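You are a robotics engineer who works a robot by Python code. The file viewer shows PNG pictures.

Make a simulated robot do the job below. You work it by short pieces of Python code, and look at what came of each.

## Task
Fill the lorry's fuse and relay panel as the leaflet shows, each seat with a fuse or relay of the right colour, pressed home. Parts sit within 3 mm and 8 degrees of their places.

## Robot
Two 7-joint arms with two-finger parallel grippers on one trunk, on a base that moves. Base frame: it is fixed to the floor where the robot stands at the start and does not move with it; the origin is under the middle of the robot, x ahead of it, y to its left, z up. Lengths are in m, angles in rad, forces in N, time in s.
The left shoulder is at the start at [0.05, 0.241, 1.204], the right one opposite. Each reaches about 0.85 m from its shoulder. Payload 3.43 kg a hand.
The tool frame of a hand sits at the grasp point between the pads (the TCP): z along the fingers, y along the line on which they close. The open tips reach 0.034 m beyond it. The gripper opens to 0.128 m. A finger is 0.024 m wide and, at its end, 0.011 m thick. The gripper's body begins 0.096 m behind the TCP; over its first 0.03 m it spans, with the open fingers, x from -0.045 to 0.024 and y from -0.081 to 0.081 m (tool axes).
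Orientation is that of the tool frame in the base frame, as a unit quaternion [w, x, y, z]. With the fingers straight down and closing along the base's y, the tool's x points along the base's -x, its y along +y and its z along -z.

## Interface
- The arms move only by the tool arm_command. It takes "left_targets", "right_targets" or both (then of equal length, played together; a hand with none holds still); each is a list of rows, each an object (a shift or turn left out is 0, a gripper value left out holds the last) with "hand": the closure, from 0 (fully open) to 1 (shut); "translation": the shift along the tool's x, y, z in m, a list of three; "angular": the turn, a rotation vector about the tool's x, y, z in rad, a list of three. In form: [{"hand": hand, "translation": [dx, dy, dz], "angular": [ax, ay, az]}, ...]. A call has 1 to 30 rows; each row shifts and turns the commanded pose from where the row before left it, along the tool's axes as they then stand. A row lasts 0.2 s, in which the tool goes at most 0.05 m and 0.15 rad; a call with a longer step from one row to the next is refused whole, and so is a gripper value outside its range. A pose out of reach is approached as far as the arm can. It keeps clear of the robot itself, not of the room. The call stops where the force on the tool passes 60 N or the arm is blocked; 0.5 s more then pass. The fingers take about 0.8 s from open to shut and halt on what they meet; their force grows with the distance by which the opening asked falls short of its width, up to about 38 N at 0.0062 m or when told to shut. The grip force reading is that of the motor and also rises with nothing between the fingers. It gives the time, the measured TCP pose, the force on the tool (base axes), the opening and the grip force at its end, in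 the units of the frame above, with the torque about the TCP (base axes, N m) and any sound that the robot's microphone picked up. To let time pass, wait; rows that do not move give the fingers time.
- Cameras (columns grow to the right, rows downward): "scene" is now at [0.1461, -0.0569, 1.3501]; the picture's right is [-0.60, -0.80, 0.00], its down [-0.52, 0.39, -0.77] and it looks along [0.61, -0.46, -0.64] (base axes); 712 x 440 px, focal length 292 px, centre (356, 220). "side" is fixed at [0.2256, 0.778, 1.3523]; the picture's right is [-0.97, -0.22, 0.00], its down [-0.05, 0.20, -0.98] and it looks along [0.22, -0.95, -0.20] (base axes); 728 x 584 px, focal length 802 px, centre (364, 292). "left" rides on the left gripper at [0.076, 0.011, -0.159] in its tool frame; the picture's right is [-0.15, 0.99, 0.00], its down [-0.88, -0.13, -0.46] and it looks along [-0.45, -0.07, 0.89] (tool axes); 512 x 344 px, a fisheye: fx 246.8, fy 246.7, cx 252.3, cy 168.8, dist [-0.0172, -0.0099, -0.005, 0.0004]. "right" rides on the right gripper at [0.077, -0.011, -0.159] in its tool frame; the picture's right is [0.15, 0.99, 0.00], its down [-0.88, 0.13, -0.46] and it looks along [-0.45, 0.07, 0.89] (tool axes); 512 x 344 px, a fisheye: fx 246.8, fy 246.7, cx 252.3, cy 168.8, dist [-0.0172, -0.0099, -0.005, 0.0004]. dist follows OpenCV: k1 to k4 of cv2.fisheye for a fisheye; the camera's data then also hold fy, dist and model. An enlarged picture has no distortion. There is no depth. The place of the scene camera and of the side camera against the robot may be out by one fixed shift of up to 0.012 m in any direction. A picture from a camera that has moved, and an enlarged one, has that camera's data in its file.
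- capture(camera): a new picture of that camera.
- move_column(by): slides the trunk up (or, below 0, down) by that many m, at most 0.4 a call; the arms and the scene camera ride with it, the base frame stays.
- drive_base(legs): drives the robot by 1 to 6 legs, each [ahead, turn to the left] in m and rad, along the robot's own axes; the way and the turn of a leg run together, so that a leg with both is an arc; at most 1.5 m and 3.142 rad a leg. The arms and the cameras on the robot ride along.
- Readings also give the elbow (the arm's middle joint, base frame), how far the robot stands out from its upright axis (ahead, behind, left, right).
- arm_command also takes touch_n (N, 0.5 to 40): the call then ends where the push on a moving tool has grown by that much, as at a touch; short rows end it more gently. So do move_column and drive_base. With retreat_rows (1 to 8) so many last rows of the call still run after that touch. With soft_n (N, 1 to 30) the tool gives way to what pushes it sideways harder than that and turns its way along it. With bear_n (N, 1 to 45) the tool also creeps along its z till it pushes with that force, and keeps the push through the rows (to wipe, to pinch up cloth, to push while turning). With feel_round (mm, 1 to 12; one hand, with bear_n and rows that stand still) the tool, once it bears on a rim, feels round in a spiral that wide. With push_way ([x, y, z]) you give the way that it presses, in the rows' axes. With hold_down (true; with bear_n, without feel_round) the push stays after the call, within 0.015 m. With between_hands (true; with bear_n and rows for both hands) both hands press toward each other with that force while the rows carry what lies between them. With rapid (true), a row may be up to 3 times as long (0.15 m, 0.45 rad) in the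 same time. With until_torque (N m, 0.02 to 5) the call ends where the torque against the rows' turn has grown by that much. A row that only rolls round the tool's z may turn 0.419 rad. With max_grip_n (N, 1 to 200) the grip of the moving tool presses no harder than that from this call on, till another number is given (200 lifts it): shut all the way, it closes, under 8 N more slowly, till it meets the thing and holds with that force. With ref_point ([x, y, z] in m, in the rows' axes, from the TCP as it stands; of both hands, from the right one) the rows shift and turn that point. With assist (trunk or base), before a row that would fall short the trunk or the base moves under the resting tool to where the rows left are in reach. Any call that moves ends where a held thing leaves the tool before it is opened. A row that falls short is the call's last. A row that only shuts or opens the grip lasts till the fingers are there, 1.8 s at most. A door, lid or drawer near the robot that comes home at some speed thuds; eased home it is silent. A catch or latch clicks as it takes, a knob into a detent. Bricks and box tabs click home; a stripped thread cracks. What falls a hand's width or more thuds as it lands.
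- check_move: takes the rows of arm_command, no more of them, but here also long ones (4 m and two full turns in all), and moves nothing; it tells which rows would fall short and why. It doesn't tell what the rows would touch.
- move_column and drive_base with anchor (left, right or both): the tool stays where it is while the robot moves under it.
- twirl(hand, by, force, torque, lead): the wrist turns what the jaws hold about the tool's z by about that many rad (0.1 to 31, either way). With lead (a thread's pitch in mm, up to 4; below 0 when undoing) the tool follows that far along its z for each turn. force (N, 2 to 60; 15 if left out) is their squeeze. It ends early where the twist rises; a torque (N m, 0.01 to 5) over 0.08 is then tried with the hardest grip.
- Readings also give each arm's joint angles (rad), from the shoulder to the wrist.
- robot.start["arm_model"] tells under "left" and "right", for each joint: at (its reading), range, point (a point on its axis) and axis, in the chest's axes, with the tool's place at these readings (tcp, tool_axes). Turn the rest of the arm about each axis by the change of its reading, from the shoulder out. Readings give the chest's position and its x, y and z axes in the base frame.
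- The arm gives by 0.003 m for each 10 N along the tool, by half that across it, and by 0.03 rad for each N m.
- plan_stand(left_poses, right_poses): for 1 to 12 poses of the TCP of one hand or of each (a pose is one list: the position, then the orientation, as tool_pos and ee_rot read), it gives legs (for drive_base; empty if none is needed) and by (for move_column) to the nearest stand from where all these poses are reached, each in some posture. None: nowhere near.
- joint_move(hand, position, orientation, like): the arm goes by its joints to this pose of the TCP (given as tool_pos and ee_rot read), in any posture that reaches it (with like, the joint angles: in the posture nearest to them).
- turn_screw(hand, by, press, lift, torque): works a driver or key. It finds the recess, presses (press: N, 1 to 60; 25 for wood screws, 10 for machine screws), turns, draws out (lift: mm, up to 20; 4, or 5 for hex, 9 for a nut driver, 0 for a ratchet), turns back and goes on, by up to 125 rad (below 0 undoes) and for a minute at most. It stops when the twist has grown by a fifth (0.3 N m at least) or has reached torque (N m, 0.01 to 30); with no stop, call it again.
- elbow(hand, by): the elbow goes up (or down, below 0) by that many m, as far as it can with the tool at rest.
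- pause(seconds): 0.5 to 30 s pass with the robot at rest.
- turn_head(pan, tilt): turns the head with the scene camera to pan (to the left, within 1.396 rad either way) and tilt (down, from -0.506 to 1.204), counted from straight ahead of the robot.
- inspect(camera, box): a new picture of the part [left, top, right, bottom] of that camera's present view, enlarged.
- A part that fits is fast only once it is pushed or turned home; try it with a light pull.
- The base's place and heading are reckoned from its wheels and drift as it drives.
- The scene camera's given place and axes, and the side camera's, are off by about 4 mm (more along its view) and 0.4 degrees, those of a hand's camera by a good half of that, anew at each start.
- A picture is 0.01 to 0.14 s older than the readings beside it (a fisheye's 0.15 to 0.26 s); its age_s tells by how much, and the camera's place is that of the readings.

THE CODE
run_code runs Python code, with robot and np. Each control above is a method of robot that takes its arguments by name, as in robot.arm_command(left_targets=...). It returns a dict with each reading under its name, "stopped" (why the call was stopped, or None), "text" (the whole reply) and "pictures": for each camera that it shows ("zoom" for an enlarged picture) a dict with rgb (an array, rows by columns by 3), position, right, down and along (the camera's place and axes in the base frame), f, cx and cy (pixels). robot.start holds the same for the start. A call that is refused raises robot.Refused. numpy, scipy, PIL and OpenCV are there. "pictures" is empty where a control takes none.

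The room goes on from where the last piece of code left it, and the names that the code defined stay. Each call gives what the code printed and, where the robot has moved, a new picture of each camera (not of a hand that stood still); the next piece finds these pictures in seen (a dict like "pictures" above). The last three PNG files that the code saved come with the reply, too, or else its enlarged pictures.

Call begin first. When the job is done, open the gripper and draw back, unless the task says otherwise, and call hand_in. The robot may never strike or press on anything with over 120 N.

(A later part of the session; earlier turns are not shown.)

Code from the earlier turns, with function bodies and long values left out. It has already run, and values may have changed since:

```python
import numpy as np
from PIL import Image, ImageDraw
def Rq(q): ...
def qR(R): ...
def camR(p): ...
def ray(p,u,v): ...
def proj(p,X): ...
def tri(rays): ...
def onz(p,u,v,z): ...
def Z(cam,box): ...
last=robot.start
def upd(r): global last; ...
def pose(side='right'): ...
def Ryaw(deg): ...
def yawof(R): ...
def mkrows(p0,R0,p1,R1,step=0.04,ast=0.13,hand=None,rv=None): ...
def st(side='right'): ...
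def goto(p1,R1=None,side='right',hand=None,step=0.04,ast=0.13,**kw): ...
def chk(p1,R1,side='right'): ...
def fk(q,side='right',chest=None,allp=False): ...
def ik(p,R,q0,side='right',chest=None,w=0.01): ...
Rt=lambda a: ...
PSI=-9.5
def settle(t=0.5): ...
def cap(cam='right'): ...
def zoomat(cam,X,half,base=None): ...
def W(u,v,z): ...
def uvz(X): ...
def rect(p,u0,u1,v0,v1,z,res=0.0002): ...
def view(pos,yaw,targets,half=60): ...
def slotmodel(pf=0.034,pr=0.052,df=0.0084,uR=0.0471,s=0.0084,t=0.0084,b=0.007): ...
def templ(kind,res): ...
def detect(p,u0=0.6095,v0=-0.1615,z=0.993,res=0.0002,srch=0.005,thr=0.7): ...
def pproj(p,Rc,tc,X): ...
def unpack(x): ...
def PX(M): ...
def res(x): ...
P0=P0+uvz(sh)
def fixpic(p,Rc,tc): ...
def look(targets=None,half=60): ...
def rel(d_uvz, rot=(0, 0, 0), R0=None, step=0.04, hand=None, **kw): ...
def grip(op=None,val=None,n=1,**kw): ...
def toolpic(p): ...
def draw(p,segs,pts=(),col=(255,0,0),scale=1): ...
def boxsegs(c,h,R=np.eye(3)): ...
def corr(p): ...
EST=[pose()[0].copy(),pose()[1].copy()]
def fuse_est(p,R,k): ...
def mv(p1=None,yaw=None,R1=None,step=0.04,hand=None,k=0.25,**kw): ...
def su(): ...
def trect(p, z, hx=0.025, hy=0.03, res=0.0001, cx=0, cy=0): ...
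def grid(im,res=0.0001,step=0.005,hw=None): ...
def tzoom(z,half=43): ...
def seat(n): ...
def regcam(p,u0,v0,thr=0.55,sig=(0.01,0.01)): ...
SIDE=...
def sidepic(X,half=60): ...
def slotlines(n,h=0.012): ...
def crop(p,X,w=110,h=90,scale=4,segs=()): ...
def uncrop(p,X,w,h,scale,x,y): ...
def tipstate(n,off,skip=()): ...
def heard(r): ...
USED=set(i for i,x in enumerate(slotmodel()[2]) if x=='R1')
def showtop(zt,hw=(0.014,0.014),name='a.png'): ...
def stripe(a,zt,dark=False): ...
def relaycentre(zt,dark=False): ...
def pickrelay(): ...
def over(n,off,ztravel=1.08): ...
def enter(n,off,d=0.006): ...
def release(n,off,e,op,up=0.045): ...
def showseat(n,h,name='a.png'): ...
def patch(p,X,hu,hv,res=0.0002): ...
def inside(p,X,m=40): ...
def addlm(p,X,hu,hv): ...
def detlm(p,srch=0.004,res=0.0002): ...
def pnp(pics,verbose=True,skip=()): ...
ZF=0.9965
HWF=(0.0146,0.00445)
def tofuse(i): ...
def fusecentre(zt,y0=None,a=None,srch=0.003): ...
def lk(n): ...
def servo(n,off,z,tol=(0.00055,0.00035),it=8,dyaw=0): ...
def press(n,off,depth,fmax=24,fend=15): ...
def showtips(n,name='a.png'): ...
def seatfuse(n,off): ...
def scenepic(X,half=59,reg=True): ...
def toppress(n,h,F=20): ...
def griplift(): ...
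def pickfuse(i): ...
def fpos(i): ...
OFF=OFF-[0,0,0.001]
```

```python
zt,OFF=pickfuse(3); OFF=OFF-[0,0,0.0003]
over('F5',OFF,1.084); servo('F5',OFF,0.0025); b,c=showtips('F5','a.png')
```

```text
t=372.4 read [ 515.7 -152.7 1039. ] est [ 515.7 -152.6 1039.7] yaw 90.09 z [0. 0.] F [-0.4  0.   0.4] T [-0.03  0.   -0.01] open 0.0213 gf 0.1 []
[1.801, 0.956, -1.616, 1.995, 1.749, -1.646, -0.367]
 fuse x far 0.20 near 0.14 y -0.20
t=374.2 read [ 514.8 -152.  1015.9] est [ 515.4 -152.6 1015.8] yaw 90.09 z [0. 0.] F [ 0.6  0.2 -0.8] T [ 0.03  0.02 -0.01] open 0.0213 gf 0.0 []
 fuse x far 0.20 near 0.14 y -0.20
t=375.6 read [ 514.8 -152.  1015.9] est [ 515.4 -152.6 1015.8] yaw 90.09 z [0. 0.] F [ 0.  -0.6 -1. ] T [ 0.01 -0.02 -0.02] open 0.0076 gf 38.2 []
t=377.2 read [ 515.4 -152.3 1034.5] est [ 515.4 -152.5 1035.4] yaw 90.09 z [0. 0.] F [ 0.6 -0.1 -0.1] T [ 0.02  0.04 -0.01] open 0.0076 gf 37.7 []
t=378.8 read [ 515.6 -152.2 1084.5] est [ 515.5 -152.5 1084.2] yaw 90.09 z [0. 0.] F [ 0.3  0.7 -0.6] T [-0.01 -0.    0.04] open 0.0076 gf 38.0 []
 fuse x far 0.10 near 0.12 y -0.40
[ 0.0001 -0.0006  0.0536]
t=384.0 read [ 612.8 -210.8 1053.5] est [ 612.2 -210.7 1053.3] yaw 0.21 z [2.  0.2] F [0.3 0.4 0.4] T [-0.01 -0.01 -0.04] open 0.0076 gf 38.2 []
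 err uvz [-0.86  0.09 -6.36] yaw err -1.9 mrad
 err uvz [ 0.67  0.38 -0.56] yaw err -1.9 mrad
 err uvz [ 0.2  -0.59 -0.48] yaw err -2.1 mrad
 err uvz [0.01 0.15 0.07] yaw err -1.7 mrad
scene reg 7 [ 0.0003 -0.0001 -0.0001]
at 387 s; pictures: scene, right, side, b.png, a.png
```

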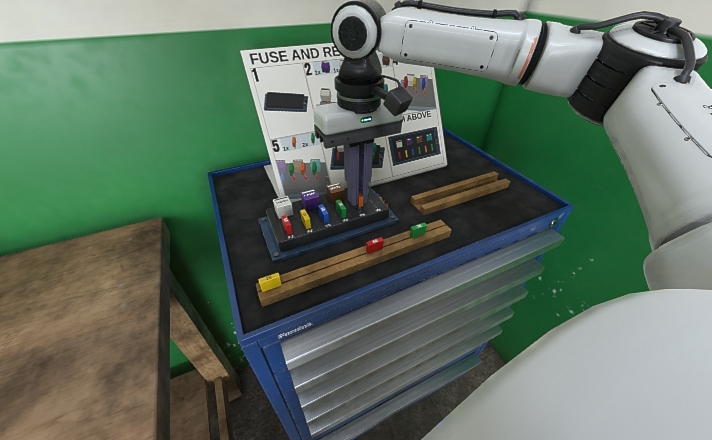

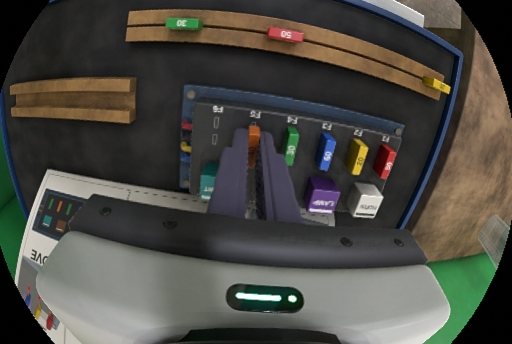

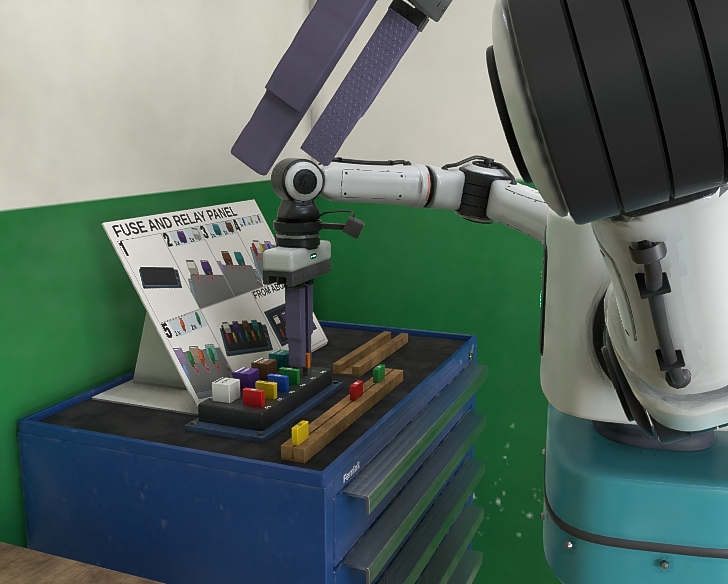

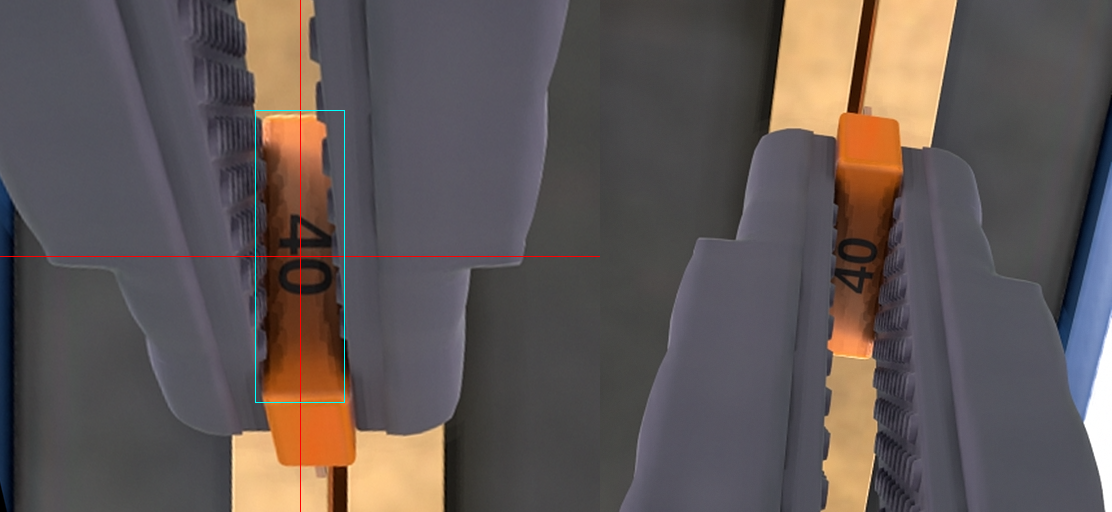

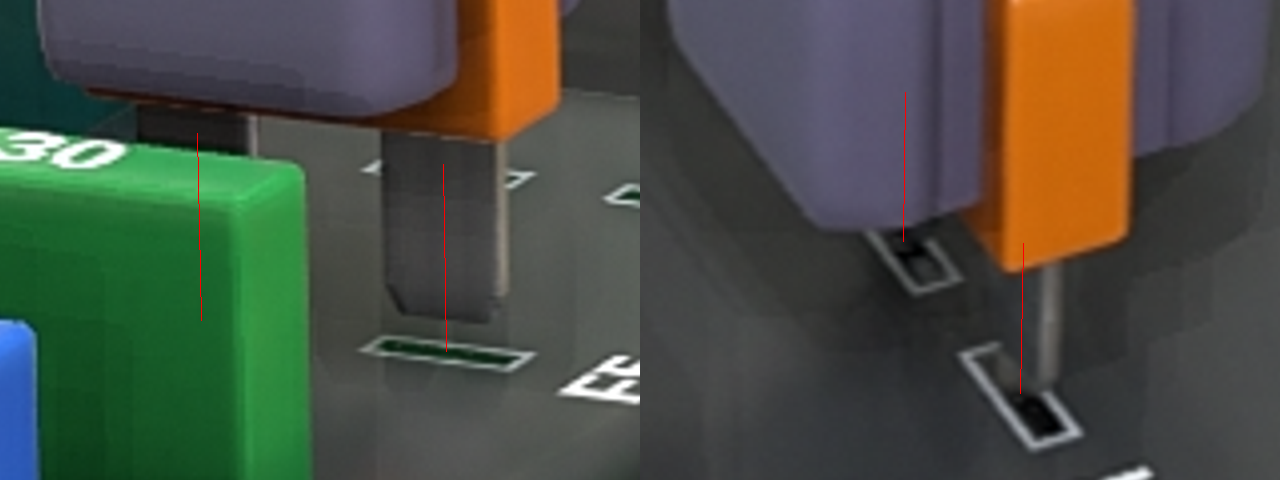

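```python
seatfuse('F5',OFF)
```

```text
t=389.5 read [ 610.5 -211.2 1041.1] est [ 612.  -210.8 1040.3] yaw 0.21 z [2.  0.2] F [-0.2 -0.2  1.6] T [-0.05  0.01 -0.01] open 0.0076 gf 38.1 []
 tip rel seat [ 0.13 -0.1  -3.2 ] yaw 0.11 z [-13.7   1.2]
F [ 0.1 -0.5  3.4] [] tip rel seat [ 0.13 -0.1  -5.44] yaw 0.08 z [-13.8  -1.3]
F [-1.9 -1.1  6.7] [] tip rel seat [ 0.16 -0.08 -7.1 ] yaw 0.07 z [-11.5   1.8]
F [-0.6 -1.7 10.4] [] tip rel seat [ 0.14 -0.09 -7.93] yaw 0.03 z [-10.8  -1.8]
F [-1.8 -2.2 13.6] [] tip rel seat [ 0.14 -0.08 -8.9 ] yaw 0.05 z [-9.4 -0.8]
F [-1.9 -1.8 11.2] ['heard: snap'] tip rel seat [  0.1   -0.07 -12.84] yaw 0.05 z [-9.1  0.3]
F [-1.2 -2.2 16. ] [] tip rel seat [  0.12  -0.07 -12.89] yaw 0.05 z [-7.8  0.3]
t=398.8 read [ 611.4 -212.3 1030.2] est [ 612.  -210.8 1030.4] yaw -0.02 z [ 2.2 -1.8] F [0.8 0.1 1.8] T [ 0.   -0.03 -0.01] open 0.0076 gf 37.9 []
t=401.5 read [ 611.8 -210.6 1075. ] est [ 611.9 -210.7 1075.4] yaw -0.02 z [ 2.2 -1.8] F [1.  0.1 0. ] T [-0.01 -0.02  0.02] open 0.0165 gf 0.0 []
[]
scene reg 7 [ 0.0003 -0.0001 -0.0001]
at 402 s; pictures: scene, right, side, a.png
```

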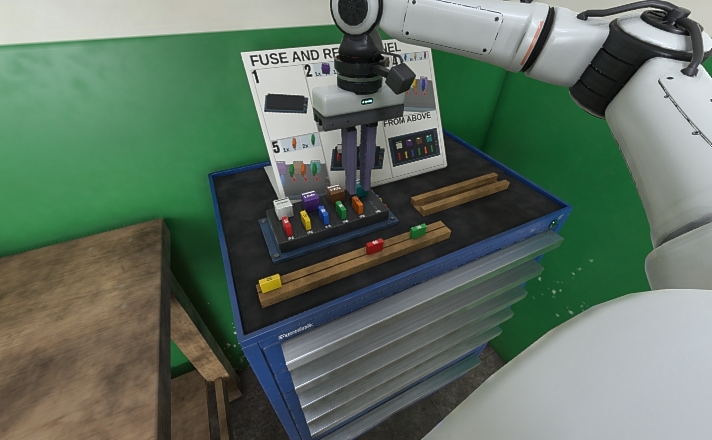

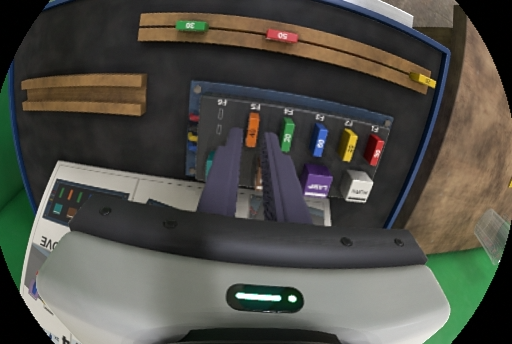

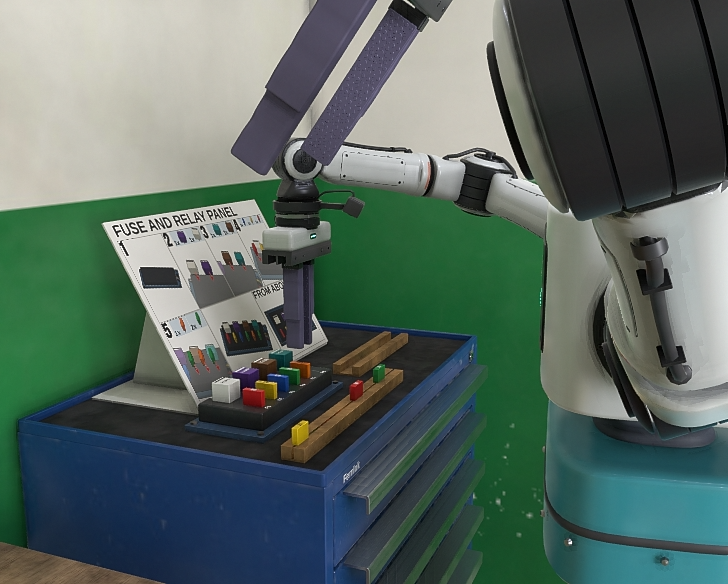

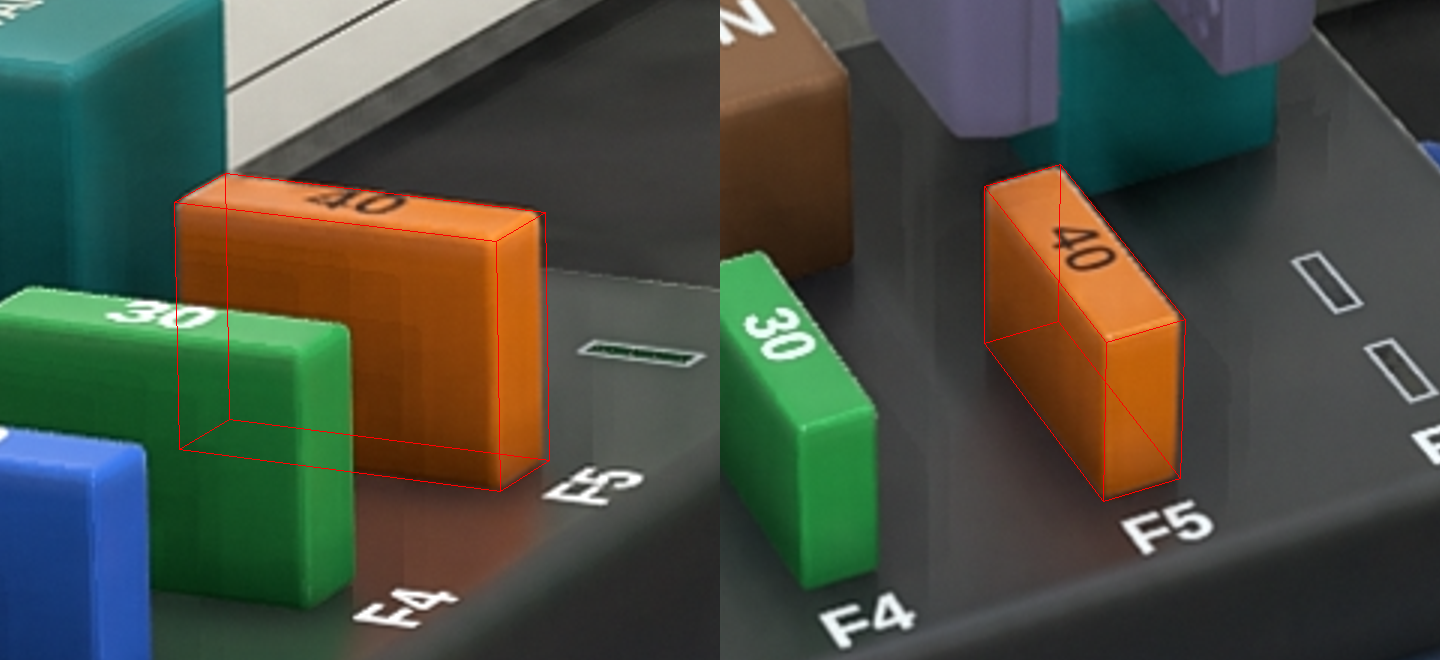

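```python
zt,OFF=pickfuse(6); OFF=OFF-[0,0,0.0003]
over('F6',OFF,1.084); servo('F6',OFF,0.0025); b,c=showtips('F6','a.png')
```

```text
t=405.9 read [ 515.  -283.8 1041.4] est [ 515.6 -284.3 1040.2] yaw 89.68 z [-1.3 -1.5] F [0.8 0.3 0. ] T [ 0.02  0.   -0.01] open 0.0218 gf 0.0 []
[1.859, 1.312, -1.653, 1.986, 1.717, -1.723, -0.717]
 fuse x far 0.60 near 0.94 y 0.20
t=407.8 read [ 515.6 -284.8 1016.6] est [ 515.2 -285.  1016. ] yaw 89.68 z [-2.8 -0.2] F [-0.8 -0.2 -0.4] T [-0.06  0.01 -0.01] open 0.0218 gf 0.2 []
 fuse x far -0.90 near -1.20 y -0.80
 fuse x far -0.10 near -0.30 y -0.30
t=410.0 read [ 516.2 -284.9 1015.2] est [ 515.6 -284.  1016. ] yaw 90.17 z [-2.6 -3.1] F [ 0.1 -0.7  0.2] T [0.02 0.04 0.01] open 0.0077 gf 38.6 []
t=411.6 read [ 515.4 -285.7 1035.2] est [ 515.5 -284.4 1035.8] yaw 90.17 z [0. 0.] F [-0.4  0.7 -0.1] T [ 0.02 -0.01 -0.01] open 0.0077 gf 38.1 []
t=413.0 read [ 516.  -286.  1083.1] est [ 515.6 -284.8 1083.9] yaw 90.17 z [ 0.2 -2.8] F [-0.5  0.2 -0.8] T [ 0.03 -0.04 -0.02] open 0.0077 gf 37.9 []
 fuse x far 0.00 near -0.08 y -0.40
[-0.     -0.0006  0.0538]
t=418.2 read [ 610.8 -243.9 1052.5] est [ 611.6 -244.5 1053.1] yaw 0.10 z [-1.8 -2.2] F [-0.1 -0.1 -0.3] T [ 0.02  0.01 -0.02] open 0.0077 gf 38.2 []
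 err uvz [-0.18  0.02 -6.11] yaw err -2.6 mrad
 err uvz [-0.37 -0.08  0.09] yaw err -2.5 mrad
scene reg 6 [ 0.0009 -0.0005 -0.0009]
at 419 s; pictures: scene, right, side, b.png, a.png
```

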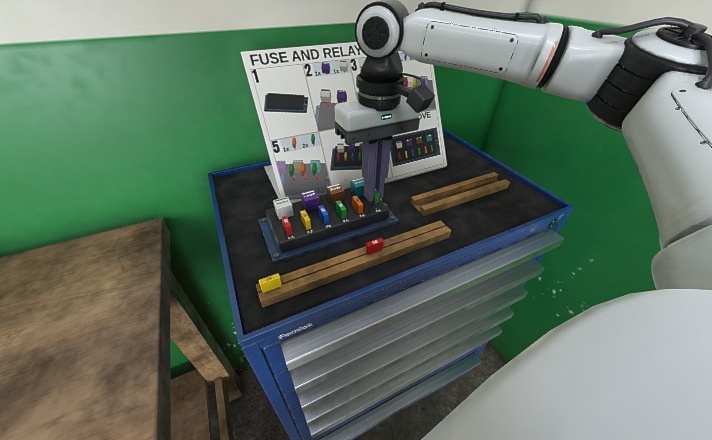

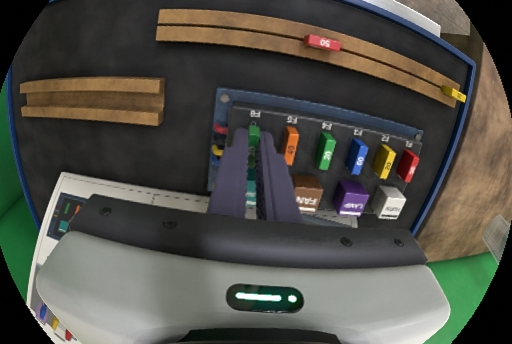

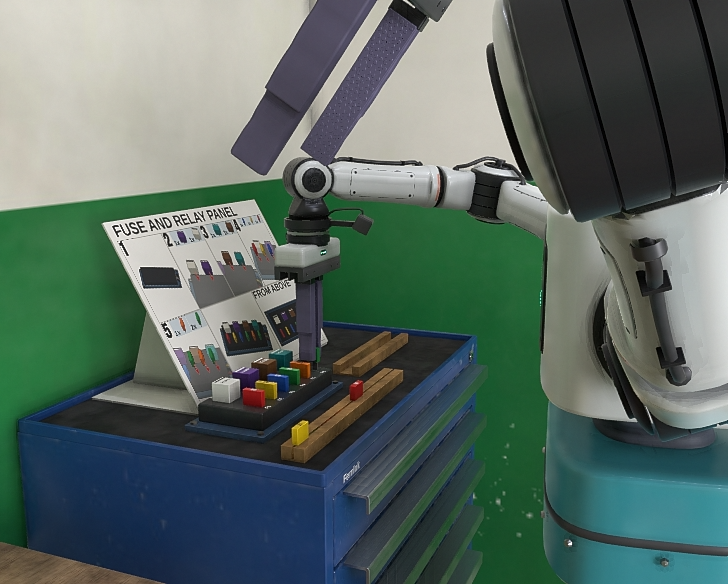

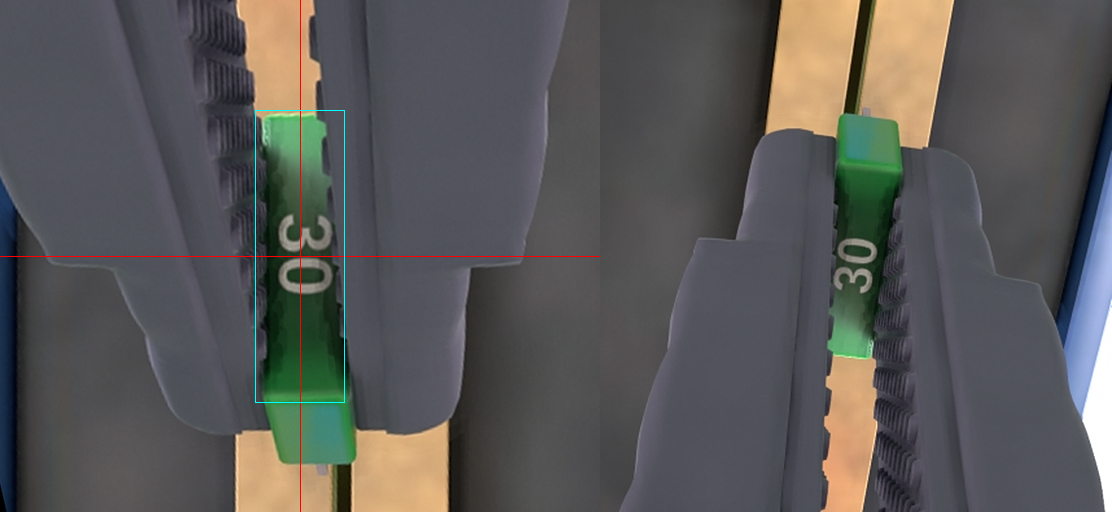

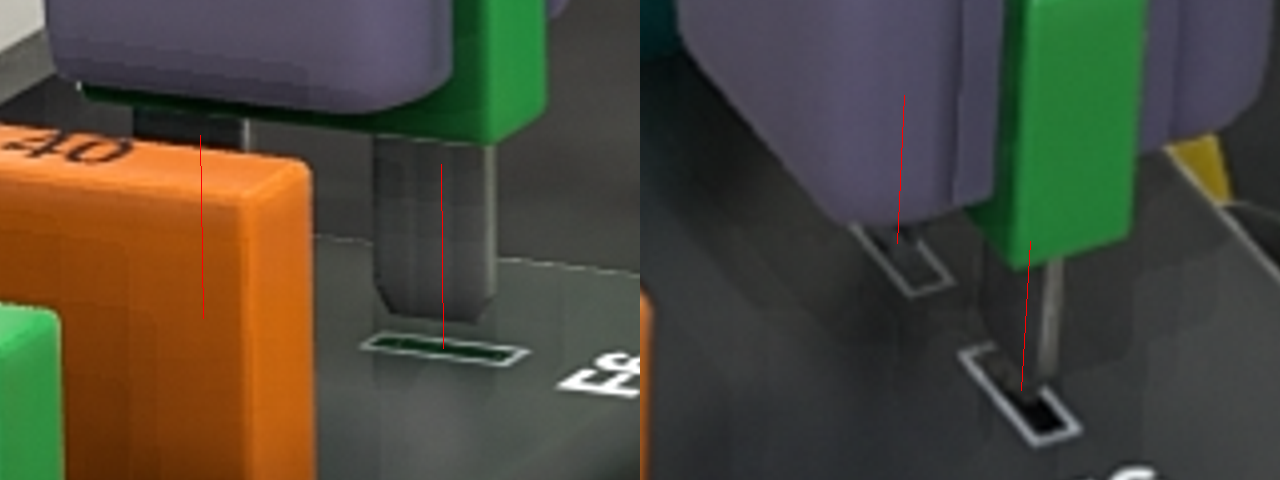

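```python
mv(EST[0]+W(-0.0003,0,0),k=0)
seatfuse('F6',OFF)
```

```text
t=422.0 read [ 612.1 -244.5 1041. ] est [ 611.1 -244.5 1041. ] yaw 0.10 z [ 0.2 -2. ] F [-0.4  0.   2.8] T [-0.05 -0.01  0.  ] open 0.0077 gf 38.3 []
 tip rel seat [ 0.01 -0.02 -3.12] yaw 0.13 z [-12.9  -0.1]
F [0.1 0.6 3.1] [] tip rel seat [-0.06 -0.03 -5.62] yaw 0.11 z [-12.    0.6]
F [ 0.3 -0.8  7.5] [] tip rel seat [-0.06 -0.02 -6.96] yaw 0.05 z [-10.7  -0.4]
F [-0.6 -1.3 10.5] [] tip rel seat [-0.03 -0.02 -7.7 ] yaw 0.06 z [-10.7  -0.8]
F [-0.9 -2.6 12.9] [] tip rel seat [-0.04 -0.   -8.51] yaw 0.02 z [-8.3 -2.2]
F [-0.2 -1.6 11.5] ['heard: snap'] tip rel seat [ -0.08  -0.   -12.61] yaw 0.03 z [-10.   -0.4]
F [-1.6 -2.5 16.7] [] tip rel seat [ -0.07   0.01 -12.67] yaw 0.02 z [-8.5 -0.8]
t=431.2 read [ 611.1 -245.  1031.8] est [ 611.1 -244.5 1030.8] yaw -0.14 z [-2.  -0.2] F [ 0.  -0.8  4. ] T [-0.04 -0.02 -0.02] open 0.0077 gf 38.0 []
t=433.9 read [ 611.3 -244.6 1075. ] est [ 611.1 -244.5 1075.7] yaw -0.14 z [-2.  -0.2] F [-0.6 -0.7  0.1] T [0.01 0.   0.01] open 0.0164 gf 0.1 []
[]
scene reg 5 [ 0.0002 -0.      0.0001]
at 434 s; pictures: scene, right, side, a.png
```

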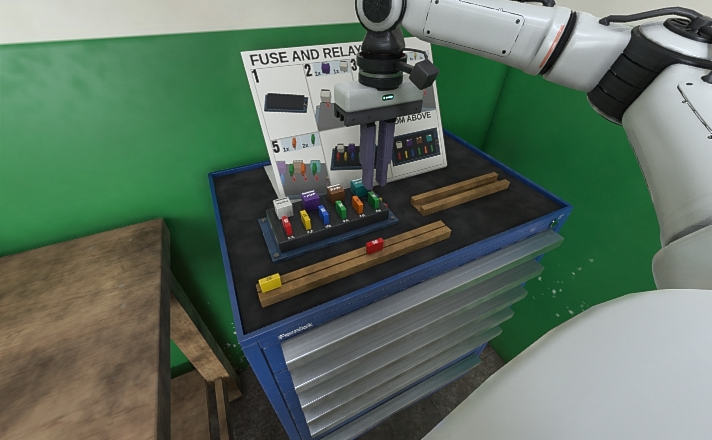

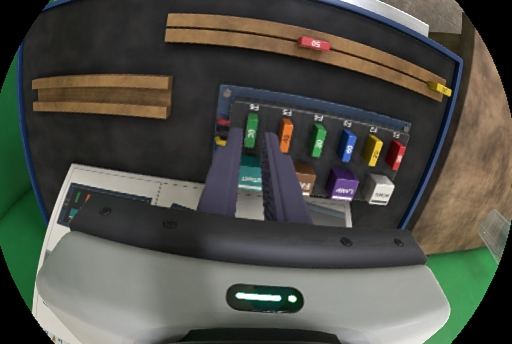

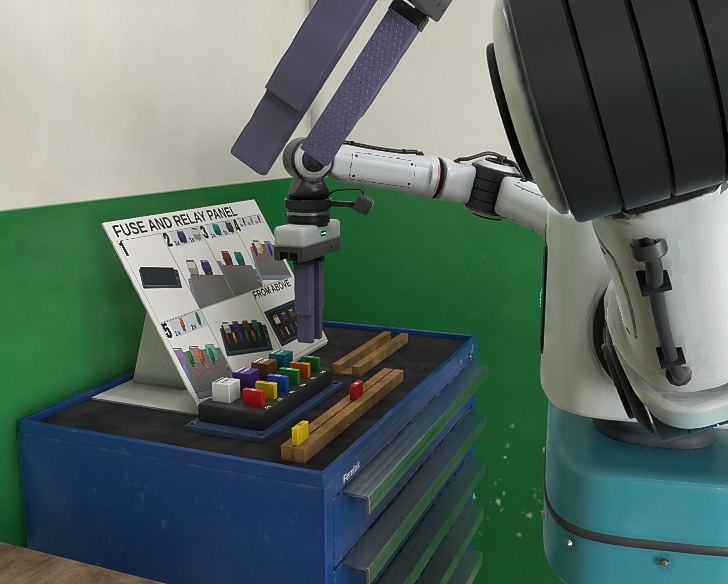

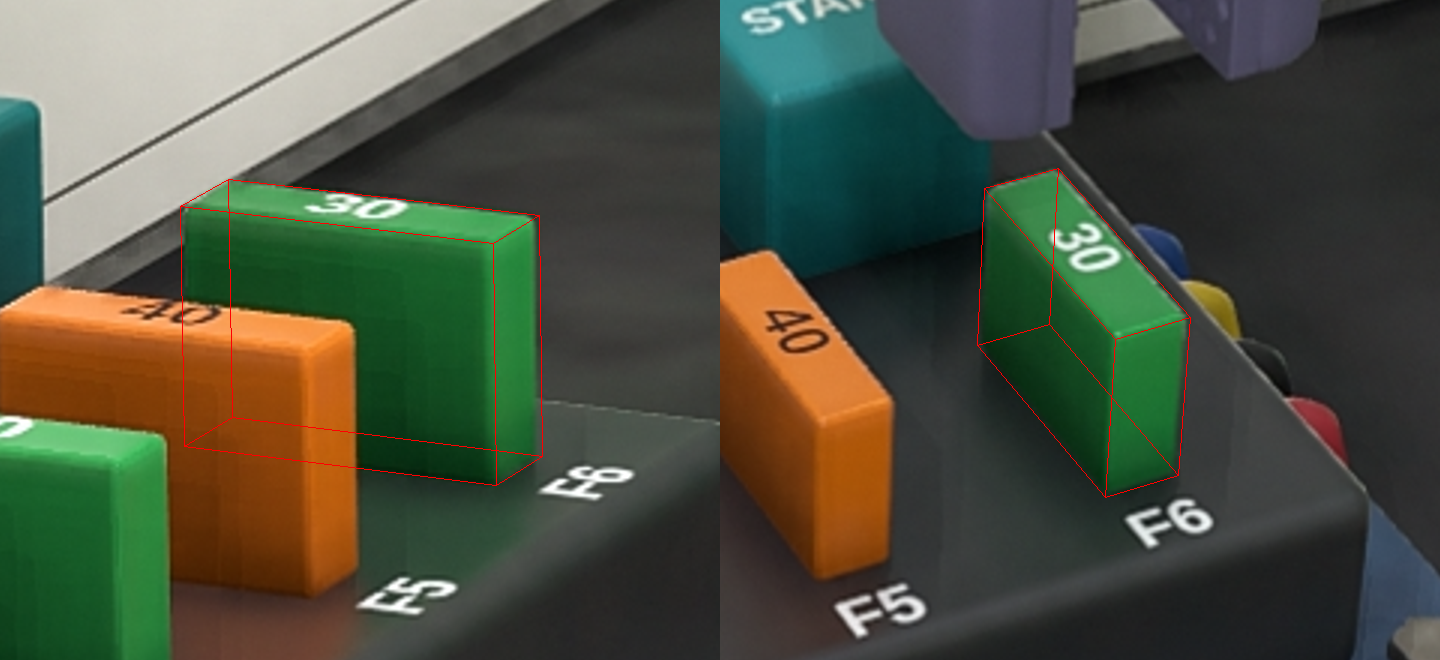

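```python
mv(W(0.62,-0.2,1.11),yaw=0); mv(W(0.69,-0.16,1.12),yaw=0,hand=0.0); settle()
pics=look([W(0.63,-0.11,1.0),W(0.63,-0.21,1.0)],62); pt,Rt_,Rc,tc=pnp(pics,True,USED); pics=[fixpic(p,Rc,tc) for p in pics]
res=0.0002
top=[]
for z,(u0,u1) in ((P0[2]+0.025,(0.636,0.68)),(P0[2]+0.021,(0.585,0.636))):
    A=[rect(p,u0,u1,-0.275,-0.045,z,res) for p in pics]; im=A[0].copy(); im[:,575:]=A[1][:,575:]
    I=Image.fromarray(im); d=ImageDraw.Draw(I)
    for n in (['R1','R2','R3','R4'] if u0>0.6 else ['F%d'%i for i in range(1,7)]):
        s=seat(n); h=(0.014,0.014) if n[0]=='R' else (0.0146,0.00445)
        d.rectangle([(-0.045-s[1]-h[1])/res,(u1-s[0]-h[0])/res,(-0.045-s[1]+h[1])/res,(u1-s[0]+h[0])/res],outline=(0,255,255))
    top.append(np.array(I))
Image.fromarray(np.vstack(top)).save('a.png')
mv(W(0.58,-0.25,1.16),yaw=0); mv(W(0.50,-0.36,1.17),yaw=0); settle(); su()
Image.fromarray(Z('scene',[250,110,460,250])['rgb']).save('b.png')
b=fixpic(Z('side',[195,325,345,445]),camR(SIDE),SIDE['position'])
sg=[]
for n in ['R1','R2','R3','R4']+['F%d'%i for i in range(1,7)]:
    h=np.array((0.014,0.014,0.0125) if n[0]=='R' else (0.0146,0.00445,0.0105))
    sg+=[s for s in boxsegs(W(*seat(n),P0[2]+h[2]),h,Ryaw(PSI)) if min(s[0][2],s[1][2])>P0[2]+0.01]
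draw(b,sg,scale=2).save('c.png')
```

```text
pnp n=12 rms=0.16 tcp uvz [ 692.52 -159.6  1118.15] yaw 0.03 zaxis [-12.4   0.2] | read [ 689.3 -159.2 1120.3]
t=439.4 read [ 501.6 -361.6 1169.9] est [ 500.3 -360.5 1169.9] yaw -0.02 z [-1.8 -2.2] F [ 0.9 -0.1  0.3] T [0.03 0.02 0.  ] open 0.128 gf 0.0 []
at 439 s; pictures: scene, right, side, a.png, b.png, c.png
```

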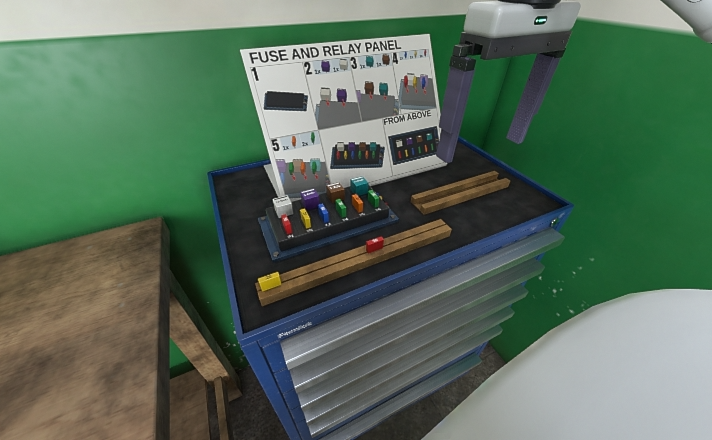

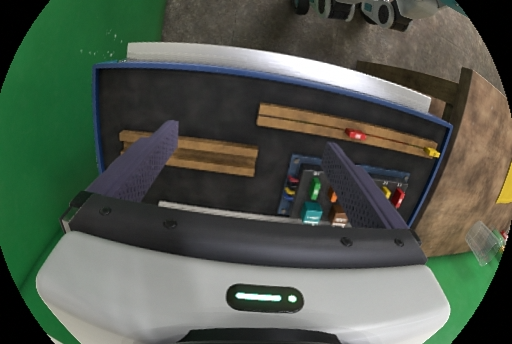

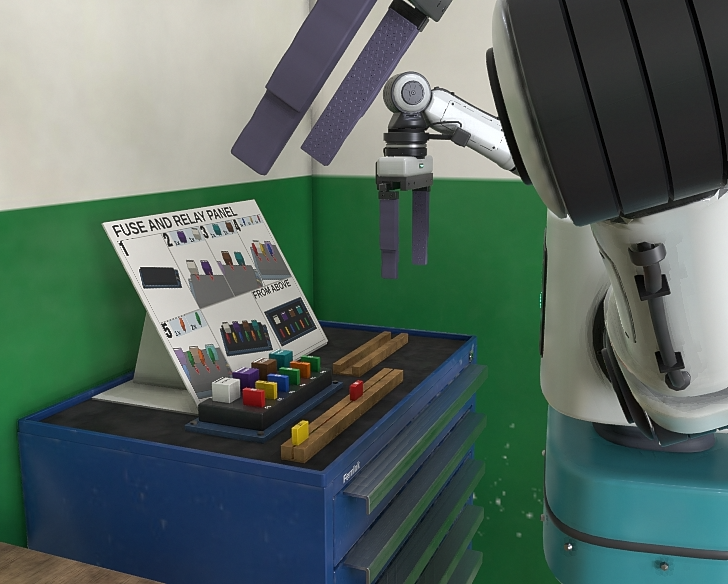

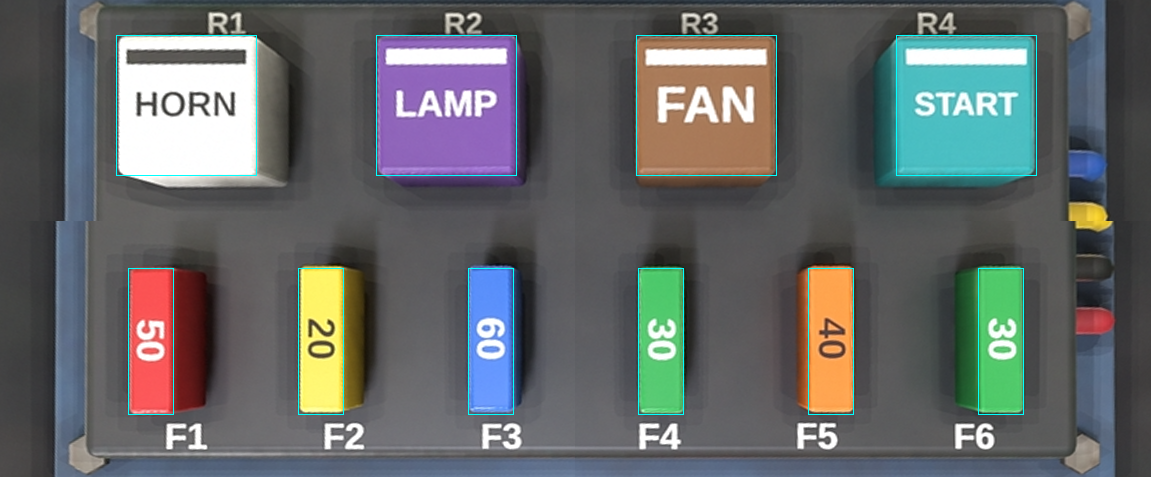

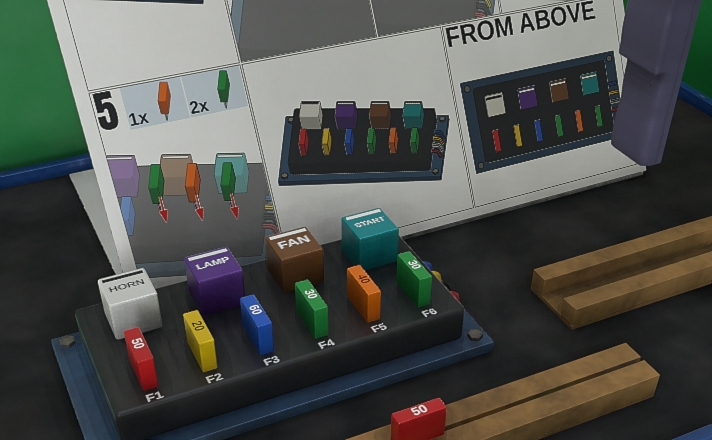

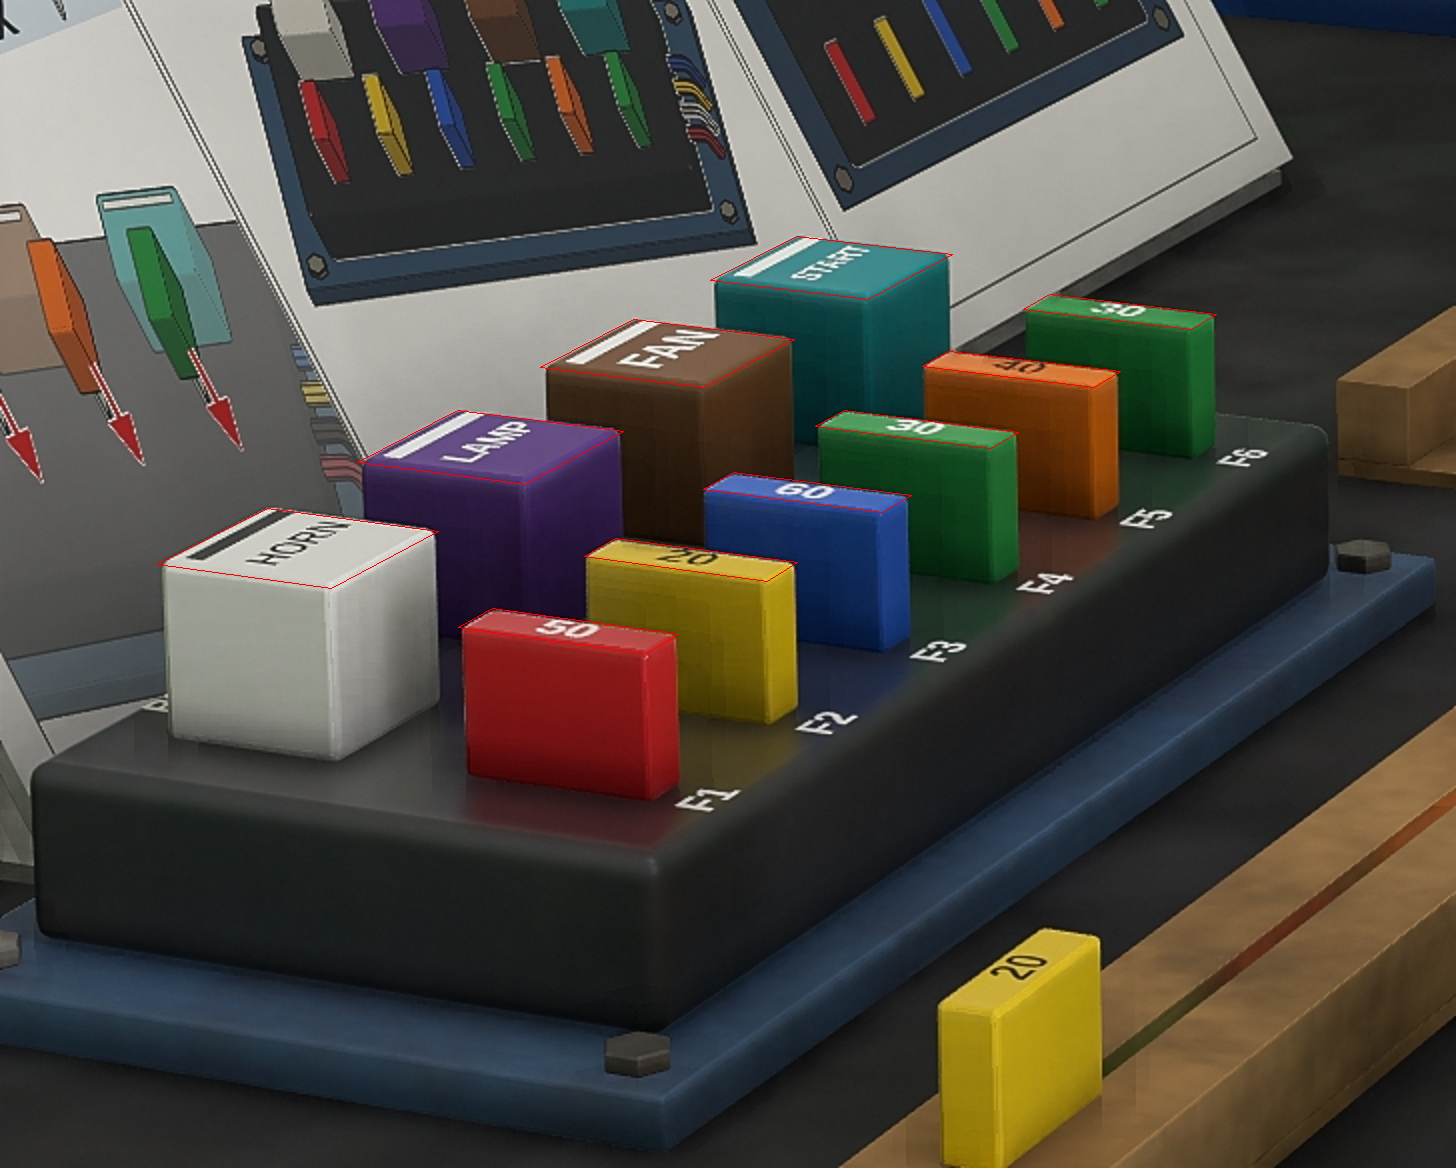

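Request:
hand_in()

```text
Handed in.
```

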